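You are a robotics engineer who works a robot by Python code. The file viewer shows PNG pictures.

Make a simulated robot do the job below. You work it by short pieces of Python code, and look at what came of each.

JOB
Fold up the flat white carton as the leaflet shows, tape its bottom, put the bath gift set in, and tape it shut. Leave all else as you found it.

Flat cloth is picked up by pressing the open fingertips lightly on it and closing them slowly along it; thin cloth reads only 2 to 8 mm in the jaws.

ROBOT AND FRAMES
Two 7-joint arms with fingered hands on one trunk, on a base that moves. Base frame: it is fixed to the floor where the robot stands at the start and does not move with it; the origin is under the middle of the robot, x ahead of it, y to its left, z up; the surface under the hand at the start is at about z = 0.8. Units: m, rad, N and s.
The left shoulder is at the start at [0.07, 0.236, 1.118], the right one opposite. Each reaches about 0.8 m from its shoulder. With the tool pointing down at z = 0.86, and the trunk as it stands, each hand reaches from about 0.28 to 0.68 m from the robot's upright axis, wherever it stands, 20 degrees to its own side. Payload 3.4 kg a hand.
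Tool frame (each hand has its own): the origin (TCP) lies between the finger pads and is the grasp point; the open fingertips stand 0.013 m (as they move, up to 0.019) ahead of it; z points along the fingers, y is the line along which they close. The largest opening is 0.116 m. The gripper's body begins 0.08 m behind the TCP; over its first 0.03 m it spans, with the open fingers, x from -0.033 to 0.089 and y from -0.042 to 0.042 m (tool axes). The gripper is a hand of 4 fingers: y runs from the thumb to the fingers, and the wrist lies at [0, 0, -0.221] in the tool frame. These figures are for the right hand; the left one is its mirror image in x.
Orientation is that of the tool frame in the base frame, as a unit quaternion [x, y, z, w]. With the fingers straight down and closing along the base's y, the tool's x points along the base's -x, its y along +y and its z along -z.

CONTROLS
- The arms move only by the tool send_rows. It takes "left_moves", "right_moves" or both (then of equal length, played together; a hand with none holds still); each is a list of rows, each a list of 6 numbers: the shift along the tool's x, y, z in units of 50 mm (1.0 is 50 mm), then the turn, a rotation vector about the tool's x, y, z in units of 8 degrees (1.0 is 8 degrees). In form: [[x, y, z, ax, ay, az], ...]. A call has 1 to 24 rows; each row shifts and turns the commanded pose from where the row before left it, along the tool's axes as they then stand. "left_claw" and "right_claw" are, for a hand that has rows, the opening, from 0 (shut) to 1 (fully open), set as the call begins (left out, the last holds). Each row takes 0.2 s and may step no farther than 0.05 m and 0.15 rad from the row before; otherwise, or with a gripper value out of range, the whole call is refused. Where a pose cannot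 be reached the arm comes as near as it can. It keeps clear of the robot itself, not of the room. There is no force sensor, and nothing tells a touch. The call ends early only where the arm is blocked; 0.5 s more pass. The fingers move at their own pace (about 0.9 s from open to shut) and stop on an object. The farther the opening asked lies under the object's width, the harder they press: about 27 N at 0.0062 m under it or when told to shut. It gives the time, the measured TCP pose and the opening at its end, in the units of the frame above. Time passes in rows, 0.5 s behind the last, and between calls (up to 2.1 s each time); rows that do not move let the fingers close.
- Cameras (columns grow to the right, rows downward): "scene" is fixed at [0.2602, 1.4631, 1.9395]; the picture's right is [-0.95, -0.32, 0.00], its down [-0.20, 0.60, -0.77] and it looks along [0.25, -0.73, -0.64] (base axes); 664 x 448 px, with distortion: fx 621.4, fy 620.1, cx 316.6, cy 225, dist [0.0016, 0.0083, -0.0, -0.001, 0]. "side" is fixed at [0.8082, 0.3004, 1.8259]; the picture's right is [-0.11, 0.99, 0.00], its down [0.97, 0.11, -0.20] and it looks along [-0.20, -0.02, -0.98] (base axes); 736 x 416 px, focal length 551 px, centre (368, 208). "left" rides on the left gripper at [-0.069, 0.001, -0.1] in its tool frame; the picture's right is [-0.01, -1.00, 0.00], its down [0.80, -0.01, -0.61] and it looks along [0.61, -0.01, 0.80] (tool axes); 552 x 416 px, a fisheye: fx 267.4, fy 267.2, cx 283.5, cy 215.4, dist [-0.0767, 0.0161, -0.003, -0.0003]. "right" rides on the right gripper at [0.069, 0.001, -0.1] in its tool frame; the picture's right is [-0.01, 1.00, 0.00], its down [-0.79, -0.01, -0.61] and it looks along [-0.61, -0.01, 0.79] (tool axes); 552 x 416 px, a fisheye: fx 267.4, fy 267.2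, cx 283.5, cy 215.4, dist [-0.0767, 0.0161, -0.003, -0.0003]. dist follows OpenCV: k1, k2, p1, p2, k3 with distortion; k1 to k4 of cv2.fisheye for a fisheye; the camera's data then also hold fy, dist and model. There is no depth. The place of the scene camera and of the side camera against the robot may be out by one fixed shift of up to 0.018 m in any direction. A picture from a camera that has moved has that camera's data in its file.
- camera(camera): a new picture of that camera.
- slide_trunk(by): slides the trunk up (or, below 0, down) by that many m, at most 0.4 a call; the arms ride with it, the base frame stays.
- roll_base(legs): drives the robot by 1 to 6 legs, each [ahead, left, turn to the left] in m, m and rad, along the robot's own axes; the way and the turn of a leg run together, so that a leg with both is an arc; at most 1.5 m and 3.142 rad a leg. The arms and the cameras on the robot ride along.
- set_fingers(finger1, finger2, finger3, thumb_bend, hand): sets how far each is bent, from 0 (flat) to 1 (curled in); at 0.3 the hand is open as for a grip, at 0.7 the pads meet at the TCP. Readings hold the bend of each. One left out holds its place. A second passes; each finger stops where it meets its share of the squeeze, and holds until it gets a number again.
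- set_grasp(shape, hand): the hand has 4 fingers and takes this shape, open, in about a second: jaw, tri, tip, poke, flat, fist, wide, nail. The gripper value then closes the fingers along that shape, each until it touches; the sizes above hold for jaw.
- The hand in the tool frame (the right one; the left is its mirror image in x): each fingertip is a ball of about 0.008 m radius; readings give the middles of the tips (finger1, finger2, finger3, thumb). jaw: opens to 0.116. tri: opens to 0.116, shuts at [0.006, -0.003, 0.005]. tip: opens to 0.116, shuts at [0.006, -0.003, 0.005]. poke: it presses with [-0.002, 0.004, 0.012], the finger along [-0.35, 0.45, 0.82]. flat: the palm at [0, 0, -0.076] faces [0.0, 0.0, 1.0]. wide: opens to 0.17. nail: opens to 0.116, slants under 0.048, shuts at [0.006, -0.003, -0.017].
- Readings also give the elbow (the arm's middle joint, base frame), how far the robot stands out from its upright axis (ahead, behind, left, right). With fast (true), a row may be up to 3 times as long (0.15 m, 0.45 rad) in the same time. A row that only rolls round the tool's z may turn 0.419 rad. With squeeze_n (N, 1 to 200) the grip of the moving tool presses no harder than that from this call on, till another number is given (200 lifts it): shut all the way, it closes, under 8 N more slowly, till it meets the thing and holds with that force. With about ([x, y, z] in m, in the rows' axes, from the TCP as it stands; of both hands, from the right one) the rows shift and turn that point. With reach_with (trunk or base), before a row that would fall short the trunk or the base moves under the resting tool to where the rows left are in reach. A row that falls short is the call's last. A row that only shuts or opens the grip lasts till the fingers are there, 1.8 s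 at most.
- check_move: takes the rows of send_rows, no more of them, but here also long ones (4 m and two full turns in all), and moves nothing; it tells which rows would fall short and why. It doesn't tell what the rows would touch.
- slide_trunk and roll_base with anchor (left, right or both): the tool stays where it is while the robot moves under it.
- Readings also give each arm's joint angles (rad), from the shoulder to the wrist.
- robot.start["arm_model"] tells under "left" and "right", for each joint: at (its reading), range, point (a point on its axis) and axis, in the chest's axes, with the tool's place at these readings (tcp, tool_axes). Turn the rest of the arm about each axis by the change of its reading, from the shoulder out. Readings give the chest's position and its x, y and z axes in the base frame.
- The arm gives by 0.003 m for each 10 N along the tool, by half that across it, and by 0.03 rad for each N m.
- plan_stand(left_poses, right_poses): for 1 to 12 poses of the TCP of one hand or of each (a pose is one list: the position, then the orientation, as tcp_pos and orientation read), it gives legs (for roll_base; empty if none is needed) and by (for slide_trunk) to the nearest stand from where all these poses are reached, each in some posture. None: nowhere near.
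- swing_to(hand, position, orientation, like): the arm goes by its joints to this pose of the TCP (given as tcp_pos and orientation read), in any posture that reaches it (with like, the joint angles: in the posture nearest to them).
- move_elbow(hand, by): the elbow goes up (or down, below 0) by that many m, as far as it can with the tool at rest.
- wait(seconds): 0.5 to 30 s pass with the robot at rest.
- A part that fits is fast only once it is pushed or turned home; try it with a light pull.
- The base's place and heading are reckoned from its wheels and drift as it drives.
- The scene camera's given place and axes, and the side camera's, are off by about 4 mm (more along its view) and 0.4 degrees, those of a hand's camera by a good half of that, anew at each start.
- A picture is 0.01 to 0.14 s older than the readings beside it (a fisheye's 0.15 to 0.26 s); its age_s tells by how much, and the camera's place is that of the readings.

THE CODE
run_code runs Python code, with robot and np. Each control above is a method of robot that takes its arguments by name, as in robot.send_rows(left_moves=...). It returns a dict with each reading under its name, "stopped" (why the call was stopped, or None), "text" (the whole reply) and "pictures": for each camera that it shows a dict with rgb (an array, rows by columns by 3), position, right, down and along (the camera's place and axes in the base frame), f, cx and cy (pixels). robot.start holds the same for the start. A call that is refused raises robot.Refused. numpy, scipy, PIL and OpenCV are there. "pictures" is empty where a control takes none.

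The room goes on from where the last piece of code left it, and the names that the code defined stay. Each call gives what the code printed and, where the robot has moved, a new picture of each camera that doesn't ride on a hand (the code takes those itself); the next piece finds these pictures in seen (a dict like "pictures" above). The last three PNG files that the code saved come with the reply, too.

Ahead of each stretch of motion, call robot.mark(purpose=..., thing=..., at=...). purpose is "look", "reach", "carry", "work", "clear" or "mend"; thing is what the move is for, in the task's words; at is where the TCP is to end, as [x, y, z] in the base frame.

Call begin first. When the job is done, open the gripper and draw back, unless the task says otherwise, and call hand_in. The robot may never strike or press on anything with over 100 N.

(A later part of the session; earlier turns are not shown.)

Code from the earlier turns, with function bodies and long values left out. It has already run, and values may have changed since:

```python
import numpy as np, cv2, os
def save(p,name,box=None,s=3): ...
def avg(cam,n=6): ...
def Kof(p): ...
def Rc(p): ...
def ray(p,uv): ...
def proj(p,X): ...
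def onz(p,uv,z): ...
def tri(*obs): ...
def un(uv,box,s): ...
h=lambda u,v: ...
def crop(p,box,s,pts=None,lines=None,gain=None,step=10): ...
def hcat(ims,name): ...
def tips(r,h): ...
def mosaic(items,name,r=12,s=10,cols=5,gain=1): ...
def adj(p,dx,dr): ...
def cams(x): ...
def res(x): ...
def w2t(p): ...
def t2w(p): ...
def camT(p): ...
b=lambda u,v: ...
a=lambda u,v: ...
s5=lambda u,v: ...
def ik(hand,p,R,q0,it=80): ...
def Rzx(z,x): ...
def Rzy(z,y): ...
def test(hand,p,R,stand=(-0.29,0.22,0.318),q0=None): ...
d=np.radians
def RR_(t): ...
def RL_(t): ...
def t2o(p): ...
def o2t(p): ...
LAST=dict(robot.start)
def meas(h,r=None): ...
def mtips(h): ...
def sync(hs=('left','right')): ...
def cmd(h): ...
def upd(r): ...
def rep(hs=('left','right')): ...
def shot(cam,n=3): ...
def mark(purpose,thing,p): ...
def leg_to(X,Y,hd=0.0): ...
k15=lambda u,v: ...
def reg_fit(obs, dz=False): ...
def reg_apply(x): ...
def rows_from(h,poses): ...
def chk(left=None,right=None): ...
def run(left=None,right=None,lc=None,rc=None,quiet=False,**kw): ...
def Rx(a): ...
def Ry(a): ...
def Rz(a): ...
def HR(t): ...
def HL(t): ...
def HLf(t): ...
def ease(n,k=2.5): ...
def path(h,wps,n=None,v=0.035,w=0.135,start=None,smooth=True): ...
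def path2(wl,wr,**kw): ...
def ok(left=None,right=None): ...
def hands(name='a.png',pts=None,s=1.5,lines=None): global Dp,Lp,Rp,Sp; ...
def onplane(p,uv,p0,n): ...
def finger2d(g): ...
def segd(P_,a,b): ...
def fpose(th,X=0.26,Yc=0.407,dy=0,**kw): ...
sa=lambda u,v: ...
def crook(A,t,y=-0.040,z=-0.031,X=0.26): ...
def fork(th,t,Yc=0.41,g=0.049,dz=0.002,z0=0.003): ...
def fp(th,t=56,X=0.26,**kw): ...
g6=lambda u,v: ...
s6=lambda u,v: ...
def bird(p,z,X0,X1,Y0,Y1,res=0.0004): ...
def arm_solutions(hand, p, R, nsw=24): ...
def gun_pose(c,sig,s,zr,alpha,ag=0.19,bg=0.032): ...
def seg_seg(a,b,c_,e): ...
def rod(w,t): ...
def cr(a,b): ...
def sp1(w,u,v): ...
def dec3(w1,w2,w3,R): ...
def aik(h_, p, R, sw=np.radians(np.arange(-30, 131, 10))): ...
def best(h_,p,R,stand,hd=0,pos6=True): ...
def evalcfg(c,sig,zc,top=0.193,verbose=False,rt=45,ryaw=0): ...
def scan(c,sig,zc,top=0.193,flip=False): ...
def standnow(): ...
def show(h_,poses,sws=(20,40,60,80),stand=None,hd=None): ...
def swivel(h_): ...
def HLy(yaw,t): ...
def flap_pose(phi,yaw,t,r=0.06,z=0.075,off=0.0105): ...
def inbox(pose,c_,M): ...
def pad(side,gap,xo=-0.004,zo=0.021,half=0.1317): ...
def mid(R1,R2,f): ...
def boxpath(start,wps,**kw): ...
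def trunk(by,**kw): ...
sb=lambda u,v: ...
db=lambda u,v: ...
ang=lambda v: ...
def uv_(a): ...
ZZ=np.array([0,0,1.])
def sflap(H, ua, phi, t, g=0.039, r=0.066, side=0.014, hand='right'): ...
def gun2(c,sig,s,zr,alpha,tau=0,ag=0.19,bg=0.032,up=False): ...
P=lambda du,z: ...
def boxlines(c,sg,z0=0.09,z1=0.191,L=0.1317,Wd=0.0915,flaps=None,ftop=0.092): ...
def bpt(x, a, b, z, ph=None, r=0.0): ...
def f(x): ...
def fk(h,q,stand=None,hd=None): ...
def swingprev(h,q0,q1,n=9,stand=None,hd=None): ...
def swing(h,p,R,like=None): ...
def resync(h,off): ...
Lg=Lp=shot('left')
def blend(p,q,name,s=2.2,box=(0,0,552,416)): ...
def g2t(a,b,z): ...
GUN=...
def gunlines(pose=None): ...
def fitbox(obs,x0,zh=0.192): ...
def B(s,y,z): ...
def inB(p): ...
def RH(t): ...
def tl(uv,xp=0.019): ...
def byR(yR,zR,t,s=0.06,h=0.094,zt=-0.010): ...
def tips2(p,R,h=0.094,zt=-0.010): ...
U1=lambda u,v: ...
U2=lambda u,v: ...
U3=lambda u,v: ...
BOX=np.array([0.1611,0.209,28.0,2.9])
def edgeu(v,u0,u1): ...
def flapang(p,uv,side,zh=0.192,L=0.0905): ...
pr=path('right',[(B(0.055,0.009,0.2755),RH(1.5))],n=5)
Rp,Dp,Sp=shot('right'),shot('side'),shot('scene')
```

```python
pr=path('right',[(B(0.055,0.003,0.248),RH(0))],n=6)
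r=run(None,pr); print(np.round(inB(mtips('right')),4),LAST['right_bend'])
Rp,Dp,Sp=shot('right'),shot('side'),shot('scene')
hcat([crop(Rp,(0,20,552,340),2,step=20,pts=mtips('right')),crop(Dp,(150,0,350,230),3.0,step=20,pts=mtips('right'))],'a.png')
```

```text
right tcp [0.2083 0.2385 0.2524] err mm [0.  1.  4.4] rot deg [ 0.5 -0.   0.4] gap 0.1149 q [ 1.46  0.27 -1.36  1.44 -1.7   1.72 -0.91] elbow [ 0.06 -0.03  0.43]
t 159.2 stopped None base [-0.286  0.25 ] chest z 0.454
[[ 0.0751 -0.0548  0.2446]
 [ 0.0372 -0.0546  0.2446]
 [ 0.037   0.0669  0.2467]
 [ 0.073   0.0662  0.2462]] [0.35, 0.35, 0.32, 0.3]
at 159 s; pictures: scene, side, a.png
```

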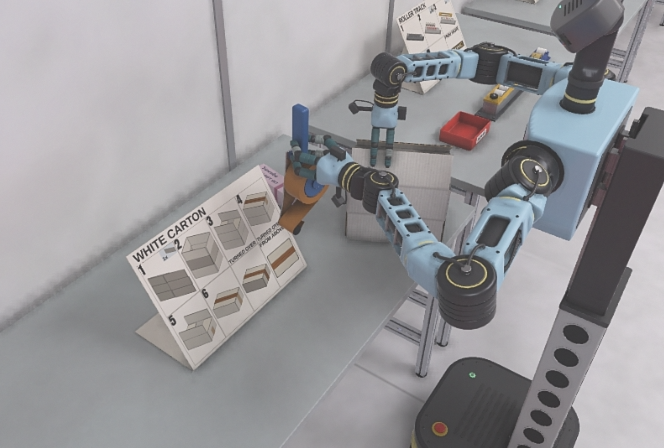

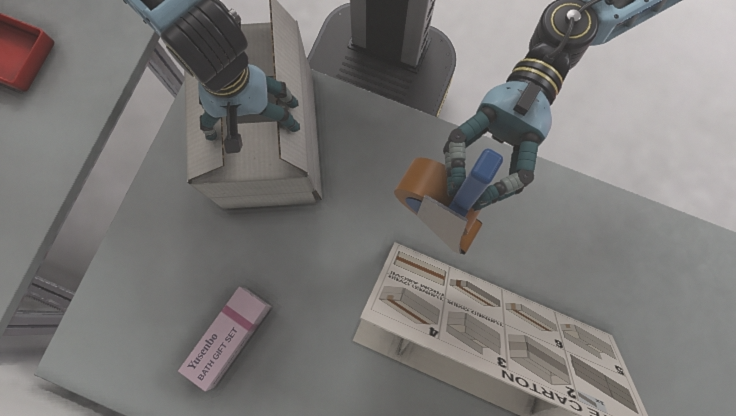

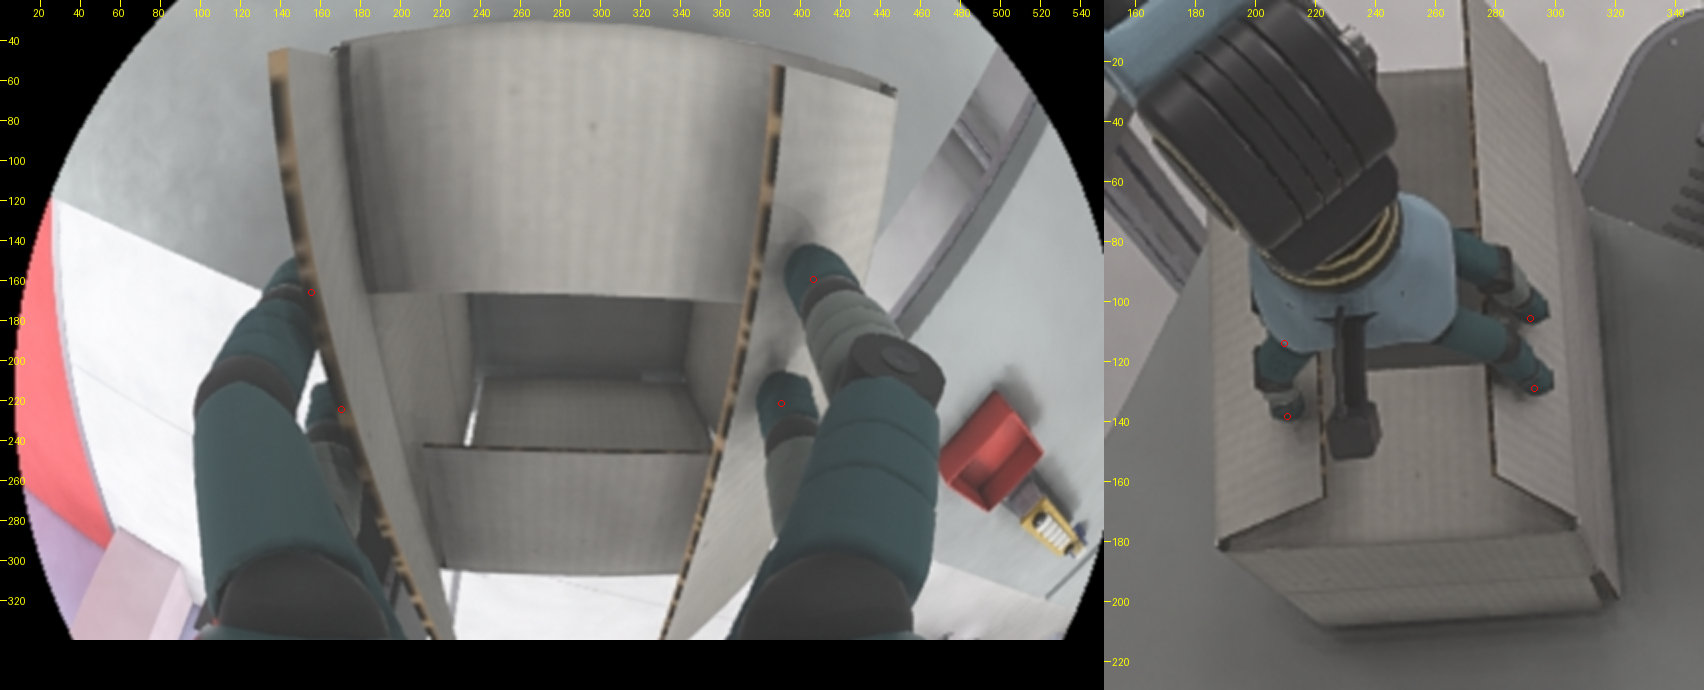

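```python
obs=[(Rp,U1(779,68),1,-1,1),(Rp,U1(279,50),1,1,1),(Rp,U1(893,93),1,-1,0),(Rp,U1(335,50),1,1,0),(Rp,U1(445,568),-1,1,0),
     (Dp,U2(1324,496),1,-1,1),(Dp,U2(1222,545),1,-1,0),(Dp,U2(1496,473),1,1,1),(Dp,U2(1575,520),1,1,0)]
x=fitbox(obs,[0.165,0.2,28,2,25,45,0,0])
print(inB([x[0],x[1],0]))
hcat([crop(Sp,(320,110,480,260),5,step=20)],'a.png')
```

```text
[ 0.1687  0.1957 28.4153  2.215  18.1993 48.6937 -0.0051 -0.0025] [ 0.4 -1.2 -0.8 -1.9 -0.5  1.7  0.8  3.6 -0.   2.   0.6  0.2  0.5 -1.1 -0.8  1.3 -0.3 -0.4 -0.5 -0.2]
[ 0.0005 -0.0153  0.    ]
at 159 s; pictures: a.png
```

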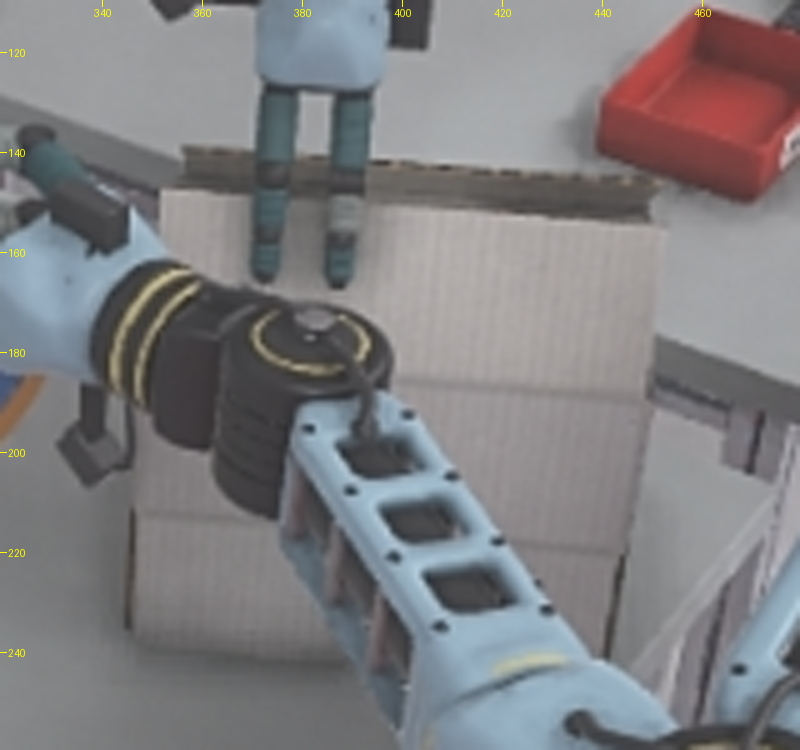

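```python
r=upd(robot.set_fingers(hand='right',finger1=0.38,finger2=0.38,finger3=0.54,thumb_bend=0.54)); rep(('right',)); print(np.round(inB(mtips('right')),4),LAST['right_bend'])
Rp,Dp,Sp=shot('right'),shot('side'),shot('scene')
hcat([crop(Rp,(0,20,552,340),2,step=20,pts=mtips('right')),crop(Dp,(150,0,350,230),3.0,step=20,pts=mtips('right'))],'a.png')
```

```text
right tcp [0.2078 0.2383 0.2505] err mm [-0.4  0.9  2.5] rot deg [ 0.  -0.1  0.4] gap 0.1148 q [ 1.46  0.26 -1.36  1.44 -1.71  1.72 -0.91] elbow [ 0.06 -0.03  0.43]
t 160.5 stopped None base [-0.286  0.25 ] chest z 0.454
[[ 0.0742 -0.0637  0.2505]
 [ 0.0366 -0.0642  0.2507]
 [ 0.0357  0.0684  0.2465]
 [ 0.0736  0.0667  0.2464]] [0.28, 0.28, 0.32, 0.35]
at 161 s; pictures: scene, side, a.png
```

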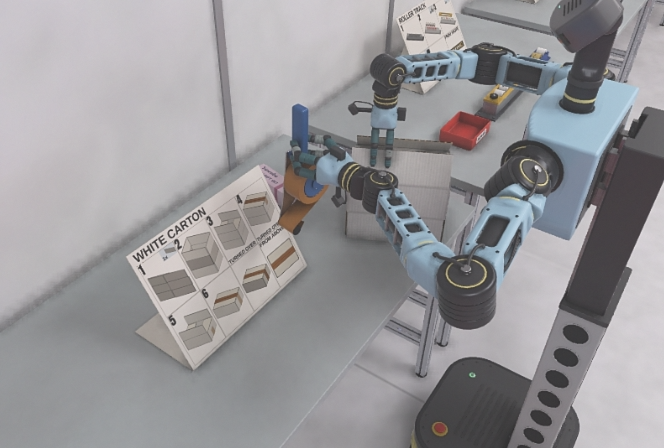

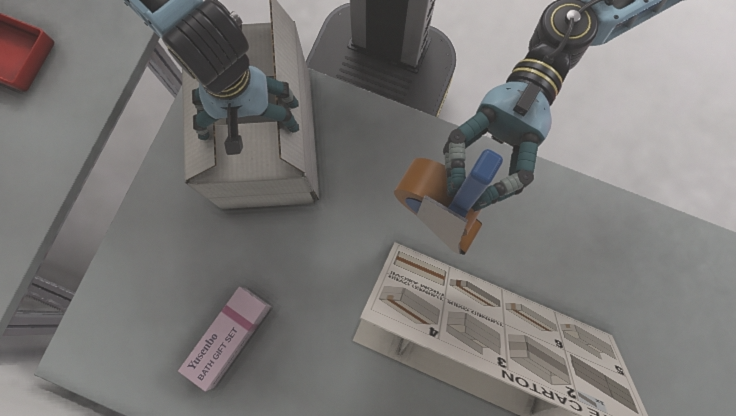

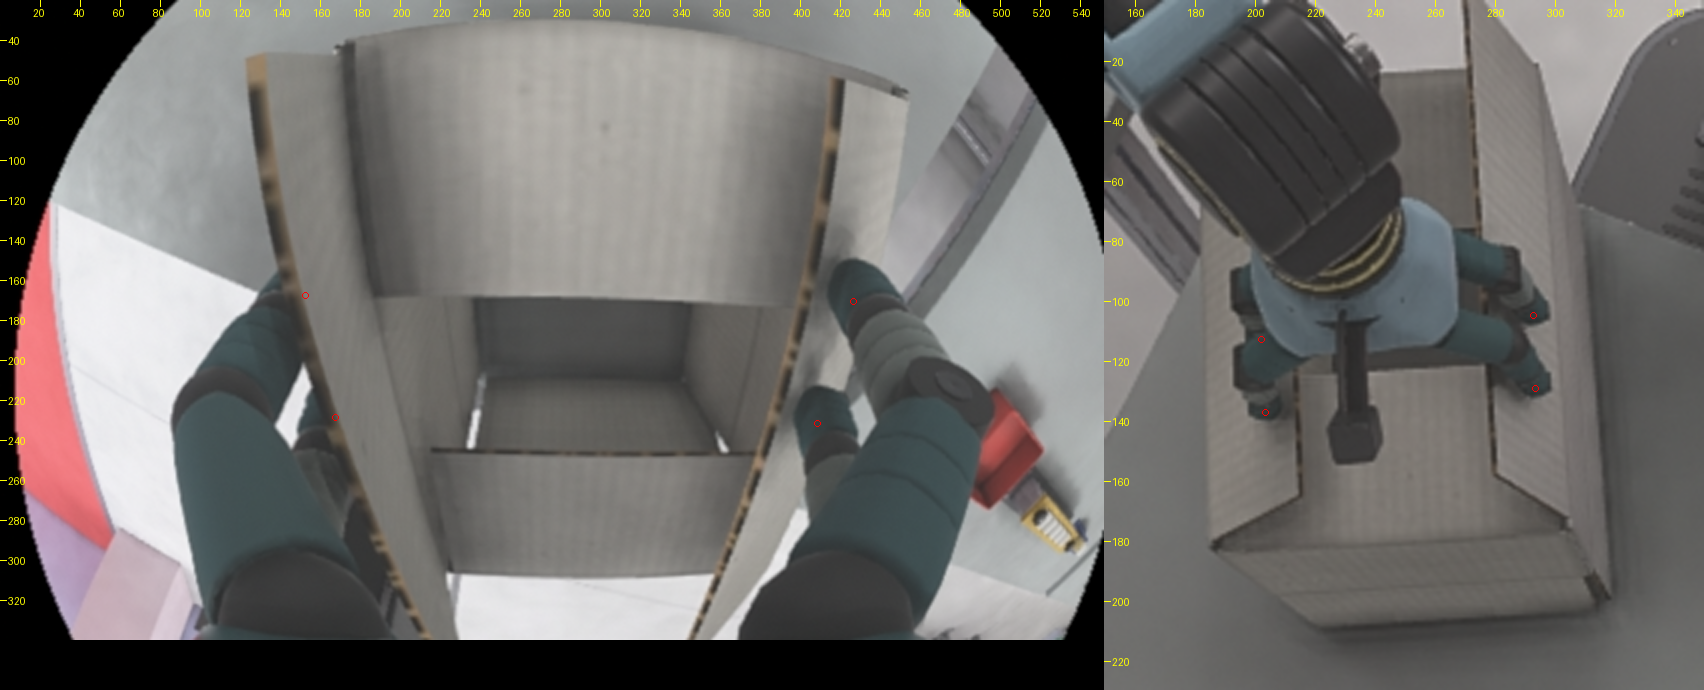

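```python
pr=path('right',[(B(0.055,0.001,0.244),RH(0))],n=5)
r=run(None,pr,rc=0.68,squeeze_n=200); print(np.round(inB(mtips('right')),4),LAST['right_bend'])
Rp,Dp,Sp=shot('right'),shot('side'),shot('scene')
hcat([crop(Rp,(0,20,552,340),2,step=20,pts=mtips('right')),crop(Dp,(150,0,350,230),3.0,step=20,pts=mtips('right'))],'a.png')
```

```text
right tcp [0.207  0.2365 0.2493] err mm [-2.2  0.8  5.3] rot deg [ 0.5 -0.   0.3] gap 0.0996 q [ 1.45  0.27 -1.36  1.44 -1.71  1.72 -0.91] elbow [ 0.06 -0.03  0.43]
t 161.7 stopped None base [-0.286  0.25 ] chest z 0.454
[[ 0.0724 -0.0536  0.2437]
 [ 0.0349 -0.0539  0.2447]
 [ 0.0338  0.0603  0.2449]
 [ 0.0729  0.0603  0.2446]] [0.37, 0.37, 0.35, 0.36]
at 162 s; pictures: scene, side, a.png
```

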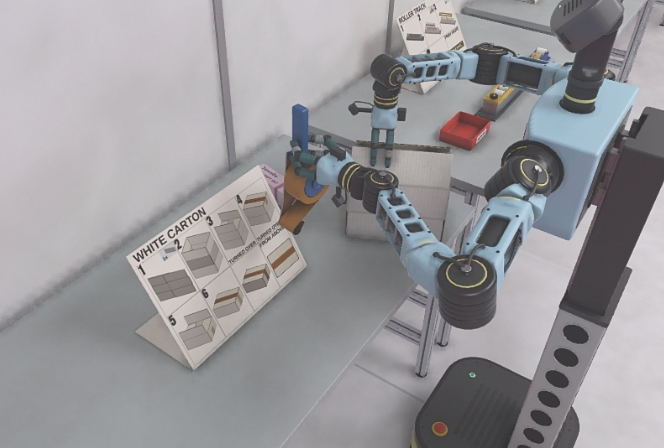

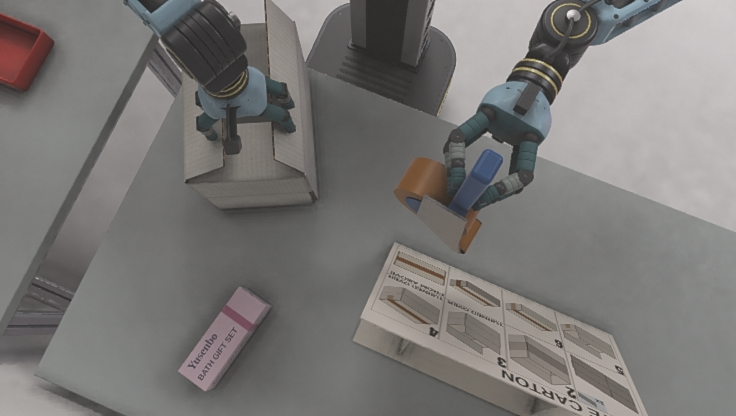

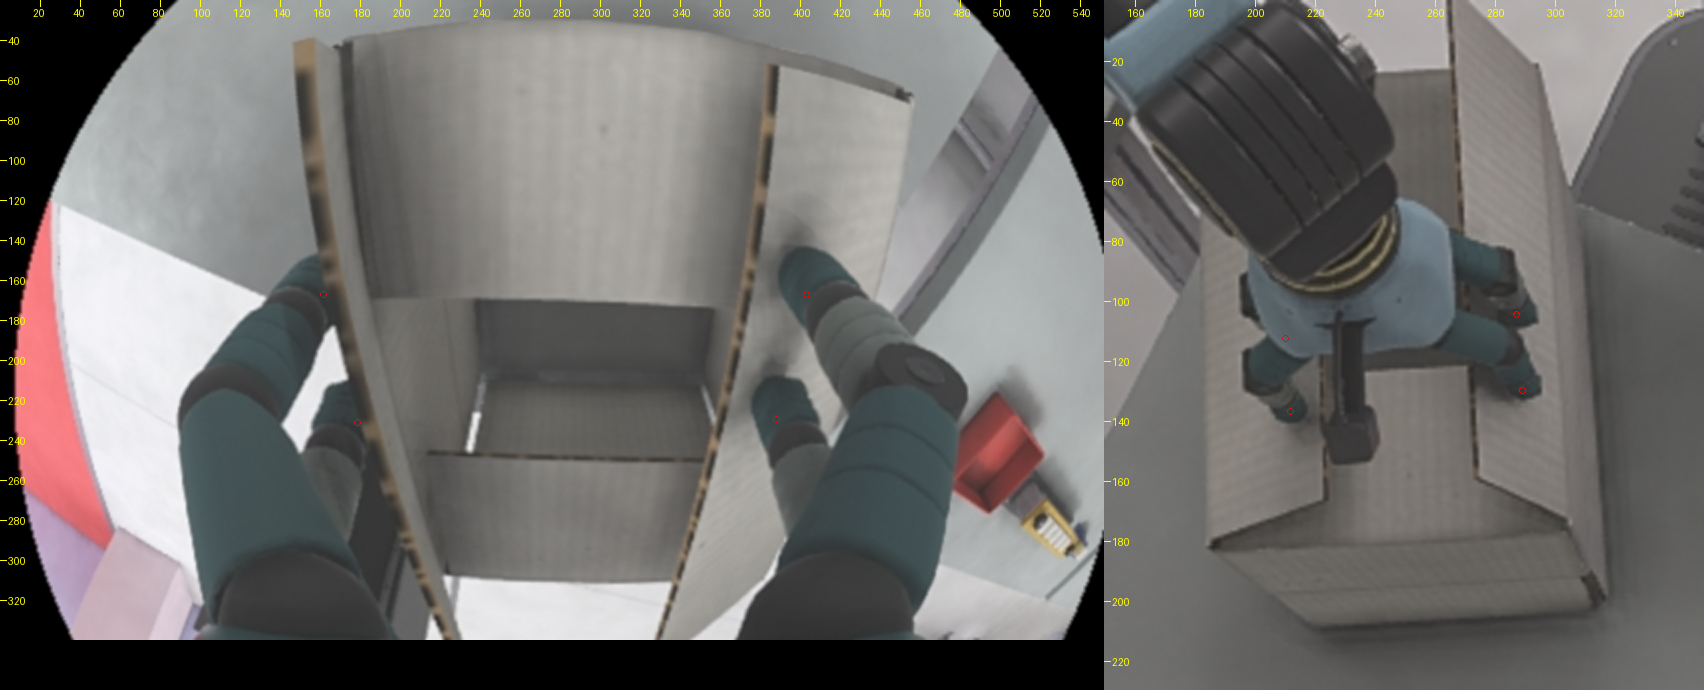

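```python
obs=[(Rp,U1(771,68),1,-1,1),(Rp,U1(305,42),1,1,1),(Rp,U1(905,97),1,-1,0),(Rp,U1(338,47),1,1,0),(Rp,U1(447,573),-1,1,0),
     (Dp,U2(1326,498),1,-1,1),(Dp,U2(1213,546),1,-1,0),(Dp,U2(1478,478),1,1,1),(Dp,U2(1568,522),1,1,0)]
x=fitbox(obs,[0.165,0.2,28,2,25,45,0,0])
BOX=np.array([x[0],x[1],28.2,2.2]); tp_=inB(mtips('right')); print(np.round(tp_,4)); print(inB(cmd('right')[0]))
for t_ in tp_: 
    dy=0.09-abs(t_[1]); dz=t_[2]-0.192; r_=np.hypot(dy,dz); print(round(r_,4),np.degrees(np.arctan2(dy,dz)+np.arcsin(0.0095/r_)))
```

```text
[ 0.17    0.1923 28.229   2.1585 20.6925 52.6674 -0.0042 -0.0024] [ 0.4 -1.3 -0.7 -2.3 -0.5  2.2  0.6  4.3 -0.1  2.   0.5  0.7  0.7 -1.  -0.4  0.8 -0.8 -0.4 -0.4 -0.2]
[[ 0.0723 -0.0349  0.2437]
 [ 0.0348 -0.0351  0.2447]
 [ 0.034   0.0791  0.2449]
 [ 0.0731  0.079   0.2446]]
[0.055  0.0197 0.244 ]
0.0755 54.060515760456006
0.0761 53.36466607212538
0.054 21.73028609919191
0.0538 22.005673360211507
at 162 s; pictures: none, as the robot has not moved
```

```python
pr=path('right',[(B(0.058,0.008,0.237),RH(-3)),(B(0.058,-0.003,0.224),RH(0))],n=7)
mark('work','carton: long flaps',B(0.058,0,0.2))
r=run(None,pr); print(np.round(inB(mtips('right')),4),LAST['right_bend'])
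Rp,Dp,Sp=shot('right'),shot('side'),shot('scene')
hcat([crop(Rp,(0,20,552,340),2,step=20,pts=mtips('right')),crop(Dp,(150,0,350,230),3.0,step=20,pts=mtips('right'))],'a.png')
```

```text
right tcp [0.2217 0.2192 0.231 ] err mm [-0.9  2.2  7. ] rot deg [ 0.4 -0.1  0.3] gap 0.0988 q [ 1.43  0.3  -1.38  1.41 -1.73  1.68 -0.98] elbow [ 0.05 -0.04  0.42]
t 163.5 stopped None base [-0.286  0.25 ] chest z 0.454
[[ 0.0773 -0.0545  0.2255]
 [ 0.0397 -0.0556  0.2262]
 [ 0.0388  0.0566  0.2259]
 [ 0.0777  0.0568  0.2262]] [0.38, 0.38, 0.36, 0.36]
at 163 s; pictures: scene, side, a.png
```

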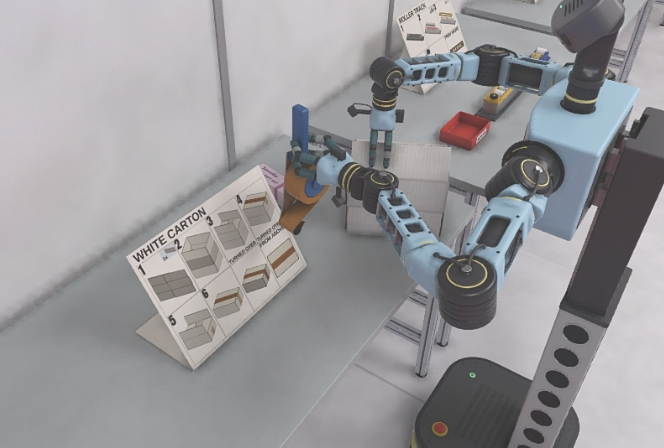

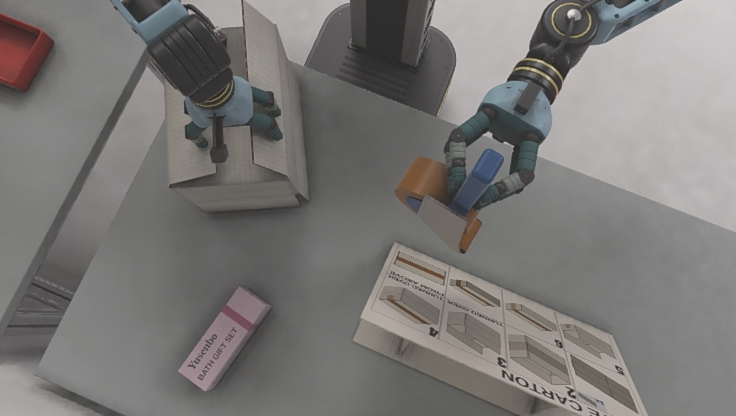

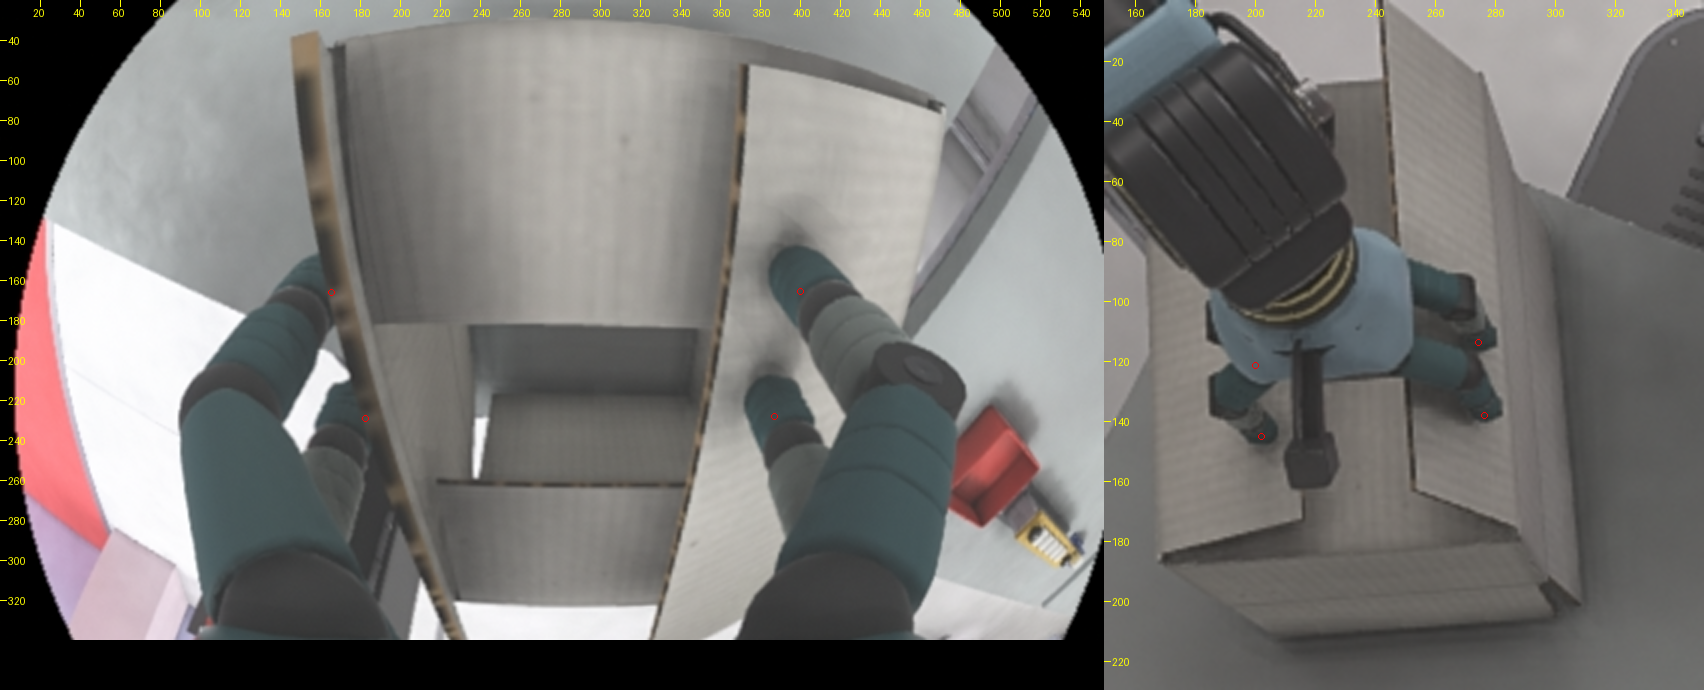

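```python
obs=[(Rp,U1(745,67),1,-1,1),(Rp,U1(305,35),1,1,1),(Rp,U1(940,108),1,-1,0),(Rp,U1(330,47),1,1,0),(Rp,U1(458,602),-1,1,0),
     (Dp,U2(1303,518),1,-1,1),(Dp,U2(1162,557),1,-1,0),(Dp,U2(1414,489),1,1,1),(Dp,U2(1517,530),1,1,0)]
x=fitbox(obs,[0.18,0.17,28,2,25,65,0,0]); print(inB([x[0],x[1],0]))
ls=boxlines(x,x[2],flaps=x[4:6])
hcat([crop(Sp,(320,110,480,260),5,step=20,lines=ls),crop(Dp,(150,0,350,230),3.6,step=20,lines=ls)],'a.png')
print(inB(onz(Dp,U2(1583,603),0)),inB(onz(Dp,U2(1557,614),0)),inB(onz(Dp,U2(1272,636),0)))
```

```text
[ 0.1869  0.1705 29.0402  2.3343 23.0256 65.3557 -0.0053 -0.0042] [ 0.3 -1.7 -0.7 -2.6  1.1  2.6  0.1  6.1 -0.4  1.5  0.2 -0.1  0.6 -0.6 -0.1  1.  -0.7 -0.3 -0.5 -0.4]
[ 0.0046 -0.0271  0.    ]
[0.1272 0.0789 0.    ] [0.1326 0.0621 0.    ] [ 0.1283 -0.1163  0.    ]
at 163 s; pictures: a.png
```

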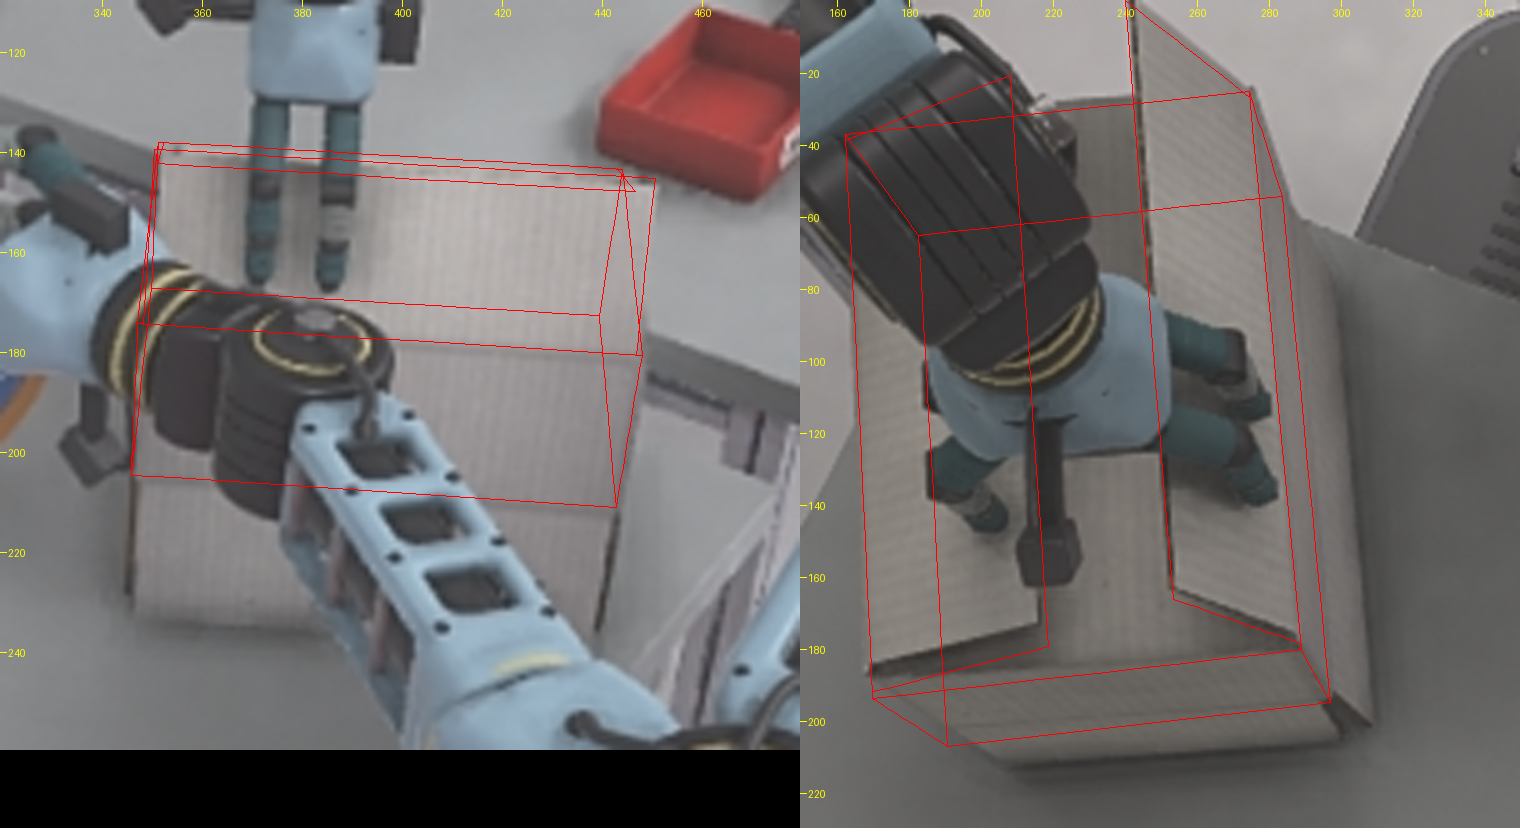

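```python
BOX=np.array([0.1869,0.1705,29.0,2.3])
# point clouds (tool frame) for clearance checks
gp=[g2t(c[0]+r_*np.cos(t),c[1]+r_*np.sin(t),z) for z in (0.0,0.028,0.056) for c,r_ in (((0,0),0.0117),((0.107,0.0595),0.054)) for t in np.linspace(0,2*np.pi,17)]
gp+=[g2t(a,b,z) for a in (0.17,0.23,0.293) for b in (0.023,0.043) for z in (0.014,0.042)]+[g2t(0.172,b,0) for b in (0.02,0.07)]+[g2t(0.012,0.026,z) for z in (0.004,0.054)]
GUNP=np.array(gp)
def handsph(h,half=0.005):
    sx=1 if h=='right' else -1; k=0.04+0.5*(half-0.005); o=[]
    for x_ in (-0.019,0.019):
        for sy in (-1,1):
            a=np.array([x_,sy*half,0.004]); b=np.array([x_,sy*k,-0.034]); c=np.array([x_,sy*0.03,-0.078])
            o+=[(*(a+(b-a)*f),0.008+0.006*f) for f in (0,0.33,0.66,1)]+[(*(b+(c-b)*f),0.014) for f in (0.5,1)]
    o+=[(0,0,-0.11,0.045),(0,0,-0.16,0.035),(0,0,-0.221,0.052),(sx*0.072,0,-0.1,0.022),(-sx*0.043,0,-0.12,0.018)]
    return np.array(o)
def leafclr(P,r=0):
    P=np.atleast_2d(P); n=np.array([-0.869,0,0.495]); dpl=(P-[0.257,0,0])@n
    dy=np.maximum(0,np.maximum(0.495-P[:,1],P[:,1]-0.925)); dz=np.maximum(0,P[:,2]-0.265)
    return (np.sqrt(np.maximum(dpl,0)**2+dy**2+np.where(dpl<0,dz,0)**2)-r).min()
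def lclr(ps,gun=True):
    S=handsph('left',0.017); o=[]
    for p,R in ps:
        W=p+S[:,:3]@R.T; g=p+GUNP@R.T
        o.append((min(leafclr(W,S[:,3]),leafclr(g) if gun else 9),min((W[:,2]-S[:,3]).min(),g[:,2].min() if gun else 9)))
    return np.round(np.array(o).T,3)
RP=Rz(75)@HL(90); PK=np.array([0.150,0.775,0.0318])
print('roller',PK+RP@GUN['rol'],'extent',(PK+GUNP@RP.T).min(0),(PK+GUNP@RP.T).max(0))
pn,Rn=cmd('left')
pl=path('left',[(np.array([0.20,0.66,0.33]),mid(Rn,RP,0.42)),(np.array([0.155,0.765,0.17]),mid(Rn,RP,0.9)),(PK+[0,0,0.07],RP),(PK+[0,0,0.012],RP)],v=0.032,w=0.125)
print(len(pl)); print(lclr(pl))
pn,Rn=cmd('right')
pr=path('right',[(pn+[0,0,0.045],Rn),(B(0.06,0.01,0.325),RH(0))],n=12)
print(ok(pl,pr))
```

```text
roller [0.0665 0.594  0.029 ] extent [0.0549 0.5824 0.    ] [0.2058 0.8704 0.056 ]
22
[[0.09  0.099 0.114 0.129 0.143 0.158 0.167 0.167 0.165 0.161 0.157 0.152 0.146 0.139 0.13  0.12  0.108 0.094 0.078 0.063 0.053 0.05 ]
 [0.199 0.192 0.181 0.172 0.163 0.156 0.149 0.144 0.14  0.136 0.133 0.129 0.125 0.121 0.117 0.111 0.103 0.086 0.067 0.036 0.018 0.012]]
True
at 163 s; pictures: scene, side
```

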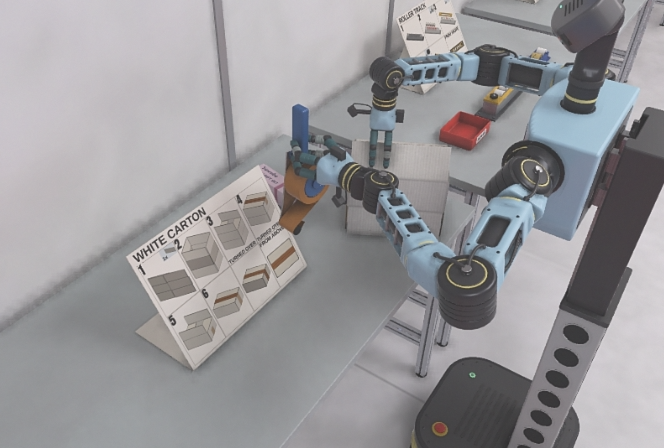

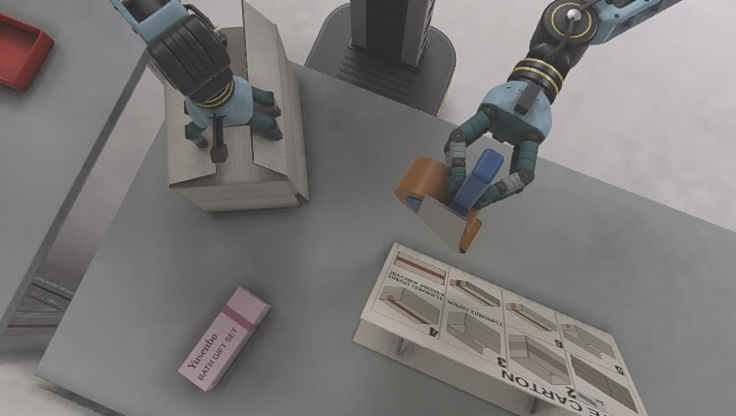

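```python
pn,Rn=cmd('right')
pr=path('right',[(pn+0.008*uv_(119)+[0,0,0.006],Rn)],n=6)
mark('mend','tape dispenser',PK)
r=run(pl,pr); print(np.round(inB(mtips('right')),4))
Lp=shot('left'); blend(Lg,Lp,'b.png',1.5)
Rp,Dp,Sp=shot('right'),shot('side'),shot('scene')
hcat([crop(Rp,(0,20,552,340),2,step=20,pts=mtips('right')),crop(Dp,(150,0,350,230),3.0,step=20,pts=mtips('right'))],'a.png')
```

```text
left tcp [0.1493 0.7778 0.0438] err mm [-0.7  2.8 -0. ] rot deg [ 0.4 -0.1  0.2] gap 0.0175 q [ 1.48  1.25 -2.08  1.28  1.72 -0.98 -0.27] elbow [-0.11  0.74  0.43]
right tcp [0.2196 0.2239 0.2339] err mm [ 1.  -0.1  3.9] rot deg [-0.1 -0.   0.3] gap 0.0977 q [ 1.43  0.29 -1.38  1.42 -1.74  1.7  -0.96] elbow [ 0.06 -0.04  0.42]
t 168.4 stopped None base [-0.286  0.25 ] chest z 0.455
[[ 0.0728 -0.0232  0.2287]
 [ 0.0352 -0.0238  0.2296]
 [ 0.0355  0.0859  0.2276]
 [ 0.0745  0.0855  0.2282]]
at 168 s; pictures: scene, side, b.png, a.png
```

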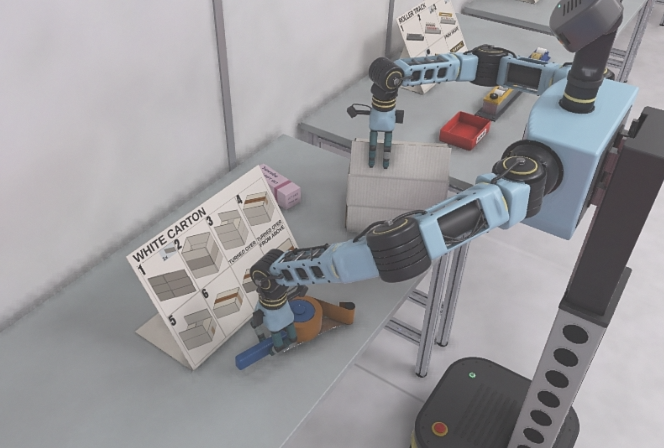

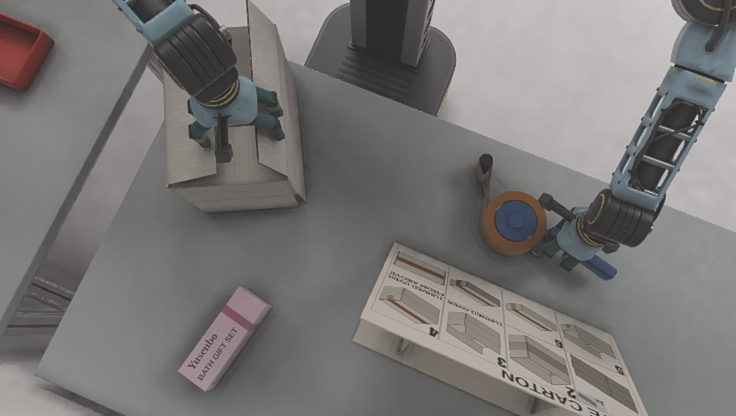

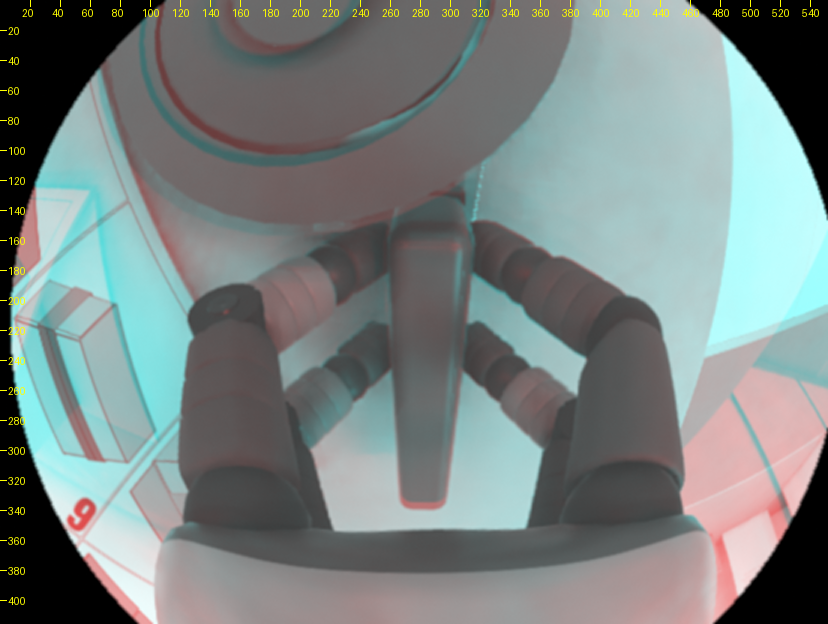

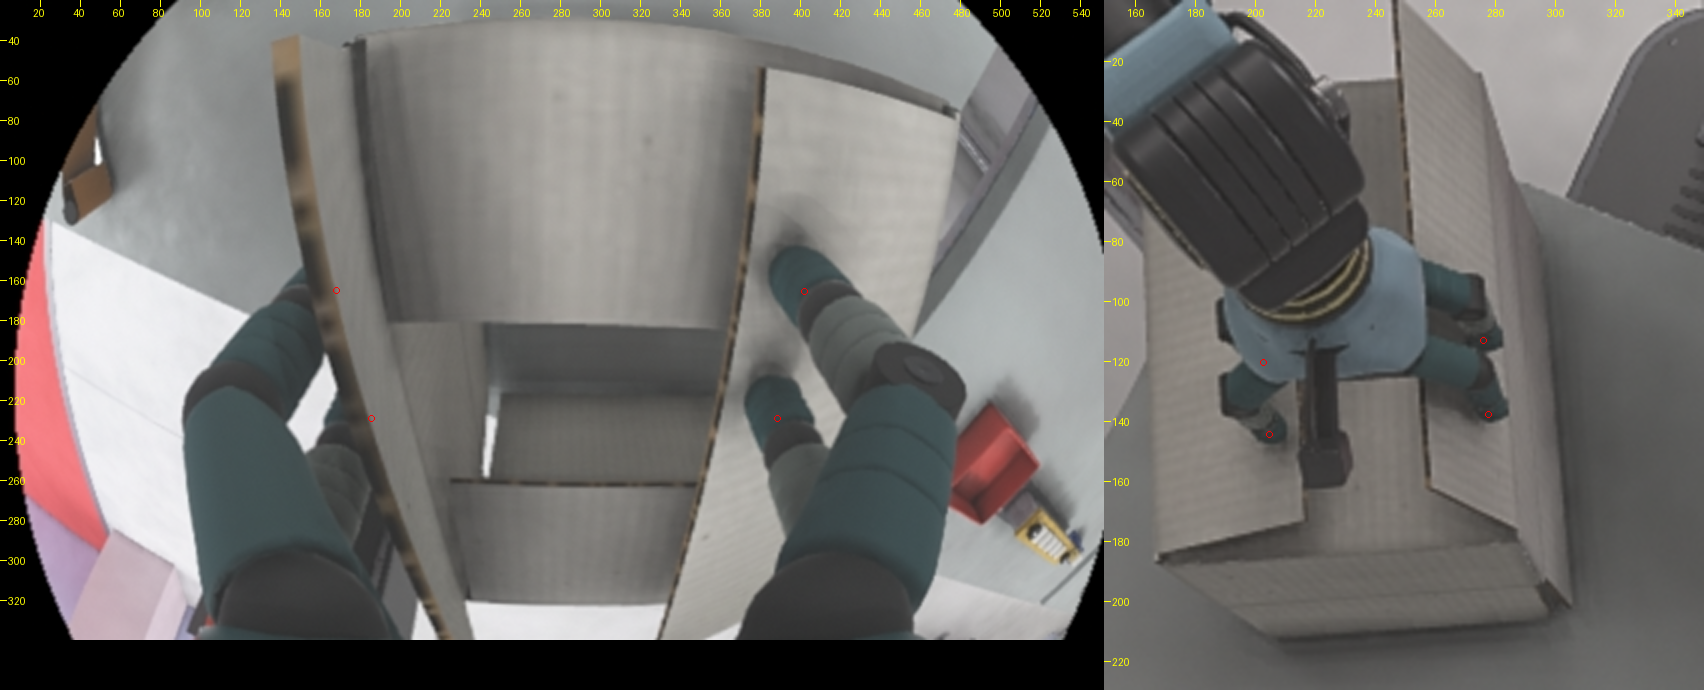

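```python
resync('left',[-0.0007,0.0028,0])
PK=np.array([0.1493,0.7778,0.0315])
mark('mend','tape dispenser',PK)
r=run(path('left',[(PK,RP)],n=4),None); PKm=meas('left')
Lq=shot('left'); blend(Lg,Lq,'b.png',1.5)
def LH(p,yaw=0): return Rz(BOX[2]+yaw)@HL(p)
def onflap(side,phi,r,s,R,zh=0.192,half=0.005,press=0.0):
    # shut fingertips on the outer face of a long flap; side +1 = left flap
    n_=uv_(BOX[2]+90)*side; e_=-n_*np.sin(d(phi))+ZZ*np.cos(d(phi)); nf=n_*np.cos(d(phi))+ZZ*np.sin(d(phi))
    tp=np.array([[x_,y_,0.004] for x_ in (-0.019,0.019) for y_ in (-half,half)])@R.T
    return B(s,side*0.09,zh)+r*e_+(0.0095-press-((tp-tp.mean(0))@nf).min())*nf-tp.mean(0),R
def flapclr(h,pose,side,phi,zh=0.192):
    S=handsph(h); W=pose[0]+S[:,:3]@pose[1].T; b=inB(W); q=np.c_[0.09-side*b[:,1],b[:,2]-zh]
    e_=np.array([np.sin(d(phi)),np.cos(d(phi))]); t=np.clip(q@e_,0,0.0905); c=np.linalg.norm(q-t[:,None]*e_,axis=1)-0.0015-S[:,3]
    return np.round(c[S[:,3]>0.0125].min(),4)
fl=[(ph,onflap(1,ph,0.072-0.007*(ph-15)/75,-0.06,LH(32+(ph-15)*23/75))) for ph in (15,30,45,60,75,90)]
for ph,w_ in fl: print(ph,np.round(inB(w_[0]),3),flapclr('left',w_,1,ph))
show('left',[w_ for _,w_ in fl[::5]],(40,60,80,100))
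pre=(fl[0][1][0]+0.03*uv_(BOX[2]+90)+[0,0,0.006],fl[0][1][1])
up=[cmd('left')]*2+path('left',[(PK+[0,0,0.075],RP)],n=4)
go=path('left',[(np.array([0.13,0.62,0.21]),mid(RP,pre[1],0.35)),(pre[0]+0.07*uv_(BOX[2]+90)+[0,0,0.005],mid(RP,pre[1],0.85)),pre],start=up[-1],v=0.04)
print(len(go),ok(up+go)); print(lclr(go,False))
```

```text
left tcp [0.1486 0.7766 0.0328] err mm [-0.7 -1.2  1.3] rot deg [-0.5  0.3  0.1] gap 0.0168 q [ 1.46  1.21 -2.11  1.22  1.79 -0.95 -0.32] elbow [-0.1   0.74  0.43]
t 169.6 stopped None base [-0.286  0.25 ] chest z 0.457
15 [-0.06   0.085  0.267] 0.0316
30 [-0.06   0.067  0.261] 0.034
45 [-0.06   0.051  0.251] 0.0296
60 [-0.06   0.039  0.238] 0.0223
75 [-0.06   0.031  0.223] 0.014
90 [-0.06   0.027  0.208] 0.0051
[0.093 0.216 0.267] 40:(2.4|0.7 -1.1 0.1) 60:(2.4|0.7 -0.9 0.4) 60:(2.4|-2.5 0.9 -2.7) 80:(2.4|0.6 -0.7 0.8) 80:(2.4|-2.5 0.7 -2.4) 100:(2.4|0.4 -0.6 1.2) 100:(2.4|-2.7 0.6 -1.9)
[0.121 0.165 0.208] 40:(2.0|0.7 -1.5 0.2) 40:(2.0|-2.5 1.5 -2.9) 60:(2.0|0.8 -1.3 0.4) 60:(2.0|-2.3 1.3 -2.7) 80:(2.0|1.0 -1.1 0.6) 80:(2.0|-2.2 1.1 -2.5) 100:(2.0|1.1 -0.8 0.8) 100:(2.0|-2.1 0.8 -2.4)
left hand would fall short: row 17, 18, 19, 20, 21 (row 17: joint 4 at its end (1 is at the shoulder); short by 0.028 m and 0.052 rad; the last pose is in reach with the trunk moved by 0.05 m; with reach_with the robot looks for a place from which the rows are in reach)
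left fingertips at the last pose, as now bent (base frame): [[0.4, 0.12, 1.084], [0.438, 0.127, 1.084], [0.434, 0.143, 1.058], [0.398, 0.135, 1.057]]
18 False
[[0.11  0.12  0.138 0.155 0.171 0.183 0.195 0.209 0.226 0.243 0.263 0.286 0.307 0.326 0.343 0.341 0.336 0.335]
 [0.099 0.113 0.136 0.157 0.175 0.189 0.199 0.21  0.22  0.229 0.237 0.244 0.249 0.251 0.249 0.244 0.239 0.238]]
at 170 s; pictures: scene, side, b.png
```

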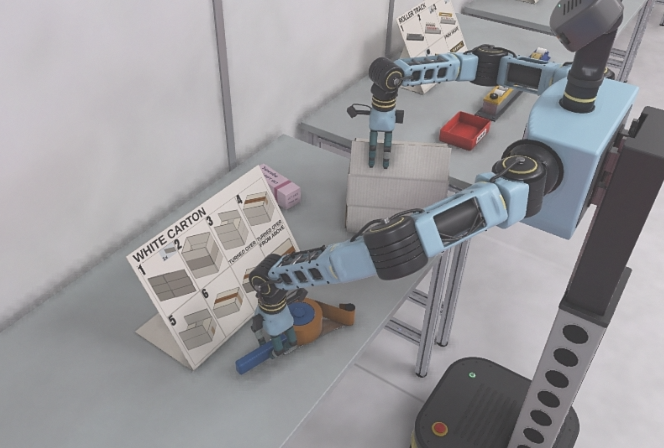

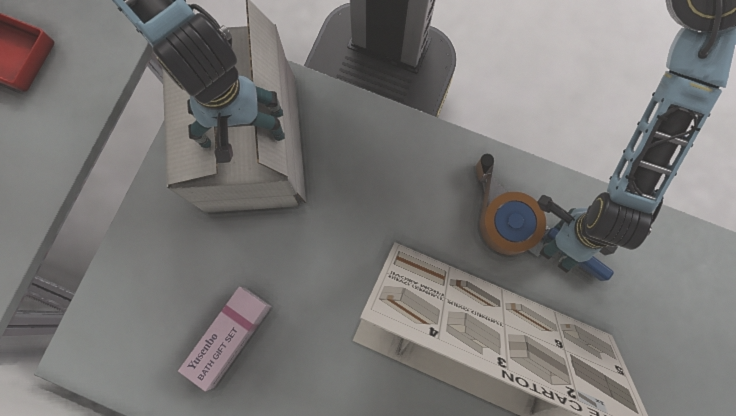

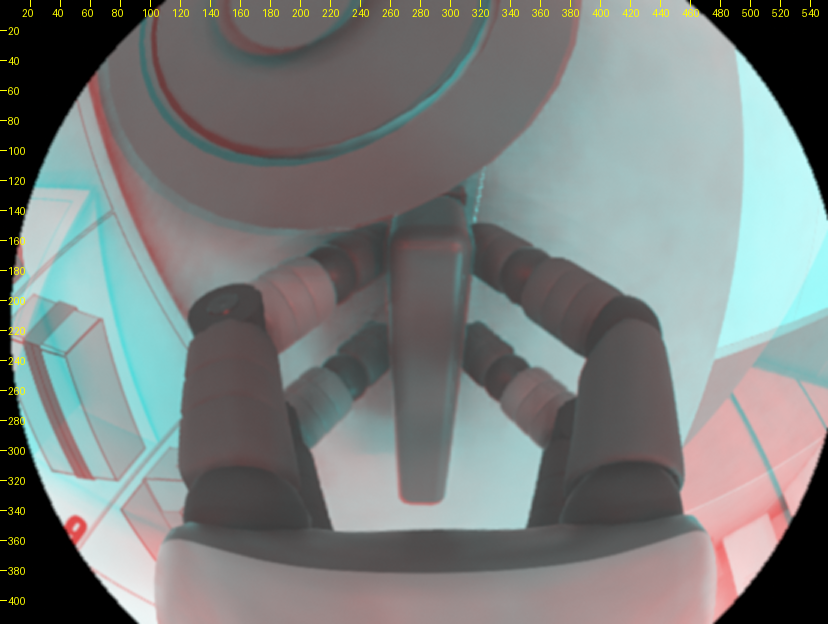

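```python
fl=[(ph,onflap(1,ph,0.070-0.005*(ph-15)/75,-0.06,LH(38+(ph-15)*17/75,-14))) for ph in (15,30,45,60,75,90)]
for ph,w_ in fl: print(ph,np.round(inB(w_[0]),3),flapclr('left',w_,1,ph))
pre=(fl[0][1][0]+0.022*uv_(BOX[2]+90)+[0,0,0.006],fl[0][1][1])
go=path('left',[(np.array([0.16,0.62,0.20]),mid(RP,pre[1],0.35)),(pre[0]+0.08*uv_(85)+[0,0,0.003],mid(RP,pre[1],0.85)),pre],start=up[-1],v=0.04)
good=ok(up+go); print(len(go),good); print(lclr(go,False))
if good:
    mark('clear','tape dispenser',up[-1][0])
    r=run(up,None,lc=0.42,quiet=True)
    mark('reach','carton: left long flap',pre[0])
    r=run(go,None,lc=0.0)
    hands('a.png',pts=np.r_[mtips('left'),mtips('right')],lines=boxlines(BOX,BOX[2],flaps=(17,65)))
```

```text
15 [-0.059  0.09   0.266] 0.029
30 [-0.059  0.071  0.262] 0.0328
45 [-0.059  0.054  0.252] 0.0308
60 [-0.059  0.041  0.24 ] 0.0233
75 [-0.059  0.032  0.224] 0.0146
90 [-0.059  0.027  0.208] 0.0051
18 True
[[0.108 0.113 0.123 0.134 0.144 0.152 0.16  0.172 0.186 0.201 0.221 0.244 0.265 0.284 0.297 0.312 0.322 0.326]
 [0.099 0.111 0.131 0.15  0.166 0.179 0.191 0.203 0.214 0.225 0.234 0.242 0.247 0.251 0.251 0.247 0.244 0.243]]
left tcp [0.0814 0.2348 0.2711] err mm [ 0.7 -5.1 -1.1] rot deg [-0.2  0.3 -0. ] gap 0.0 q [ 1.72  0.94 -1.9   2.39  1.25 -0.47  0.28] elbow [-0.04  0.7   0.48]
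t 177.5 stopped None base [-0.286  0.25 ] chest z 0.455
at 178 s; pictures: scene, side, a.png
```

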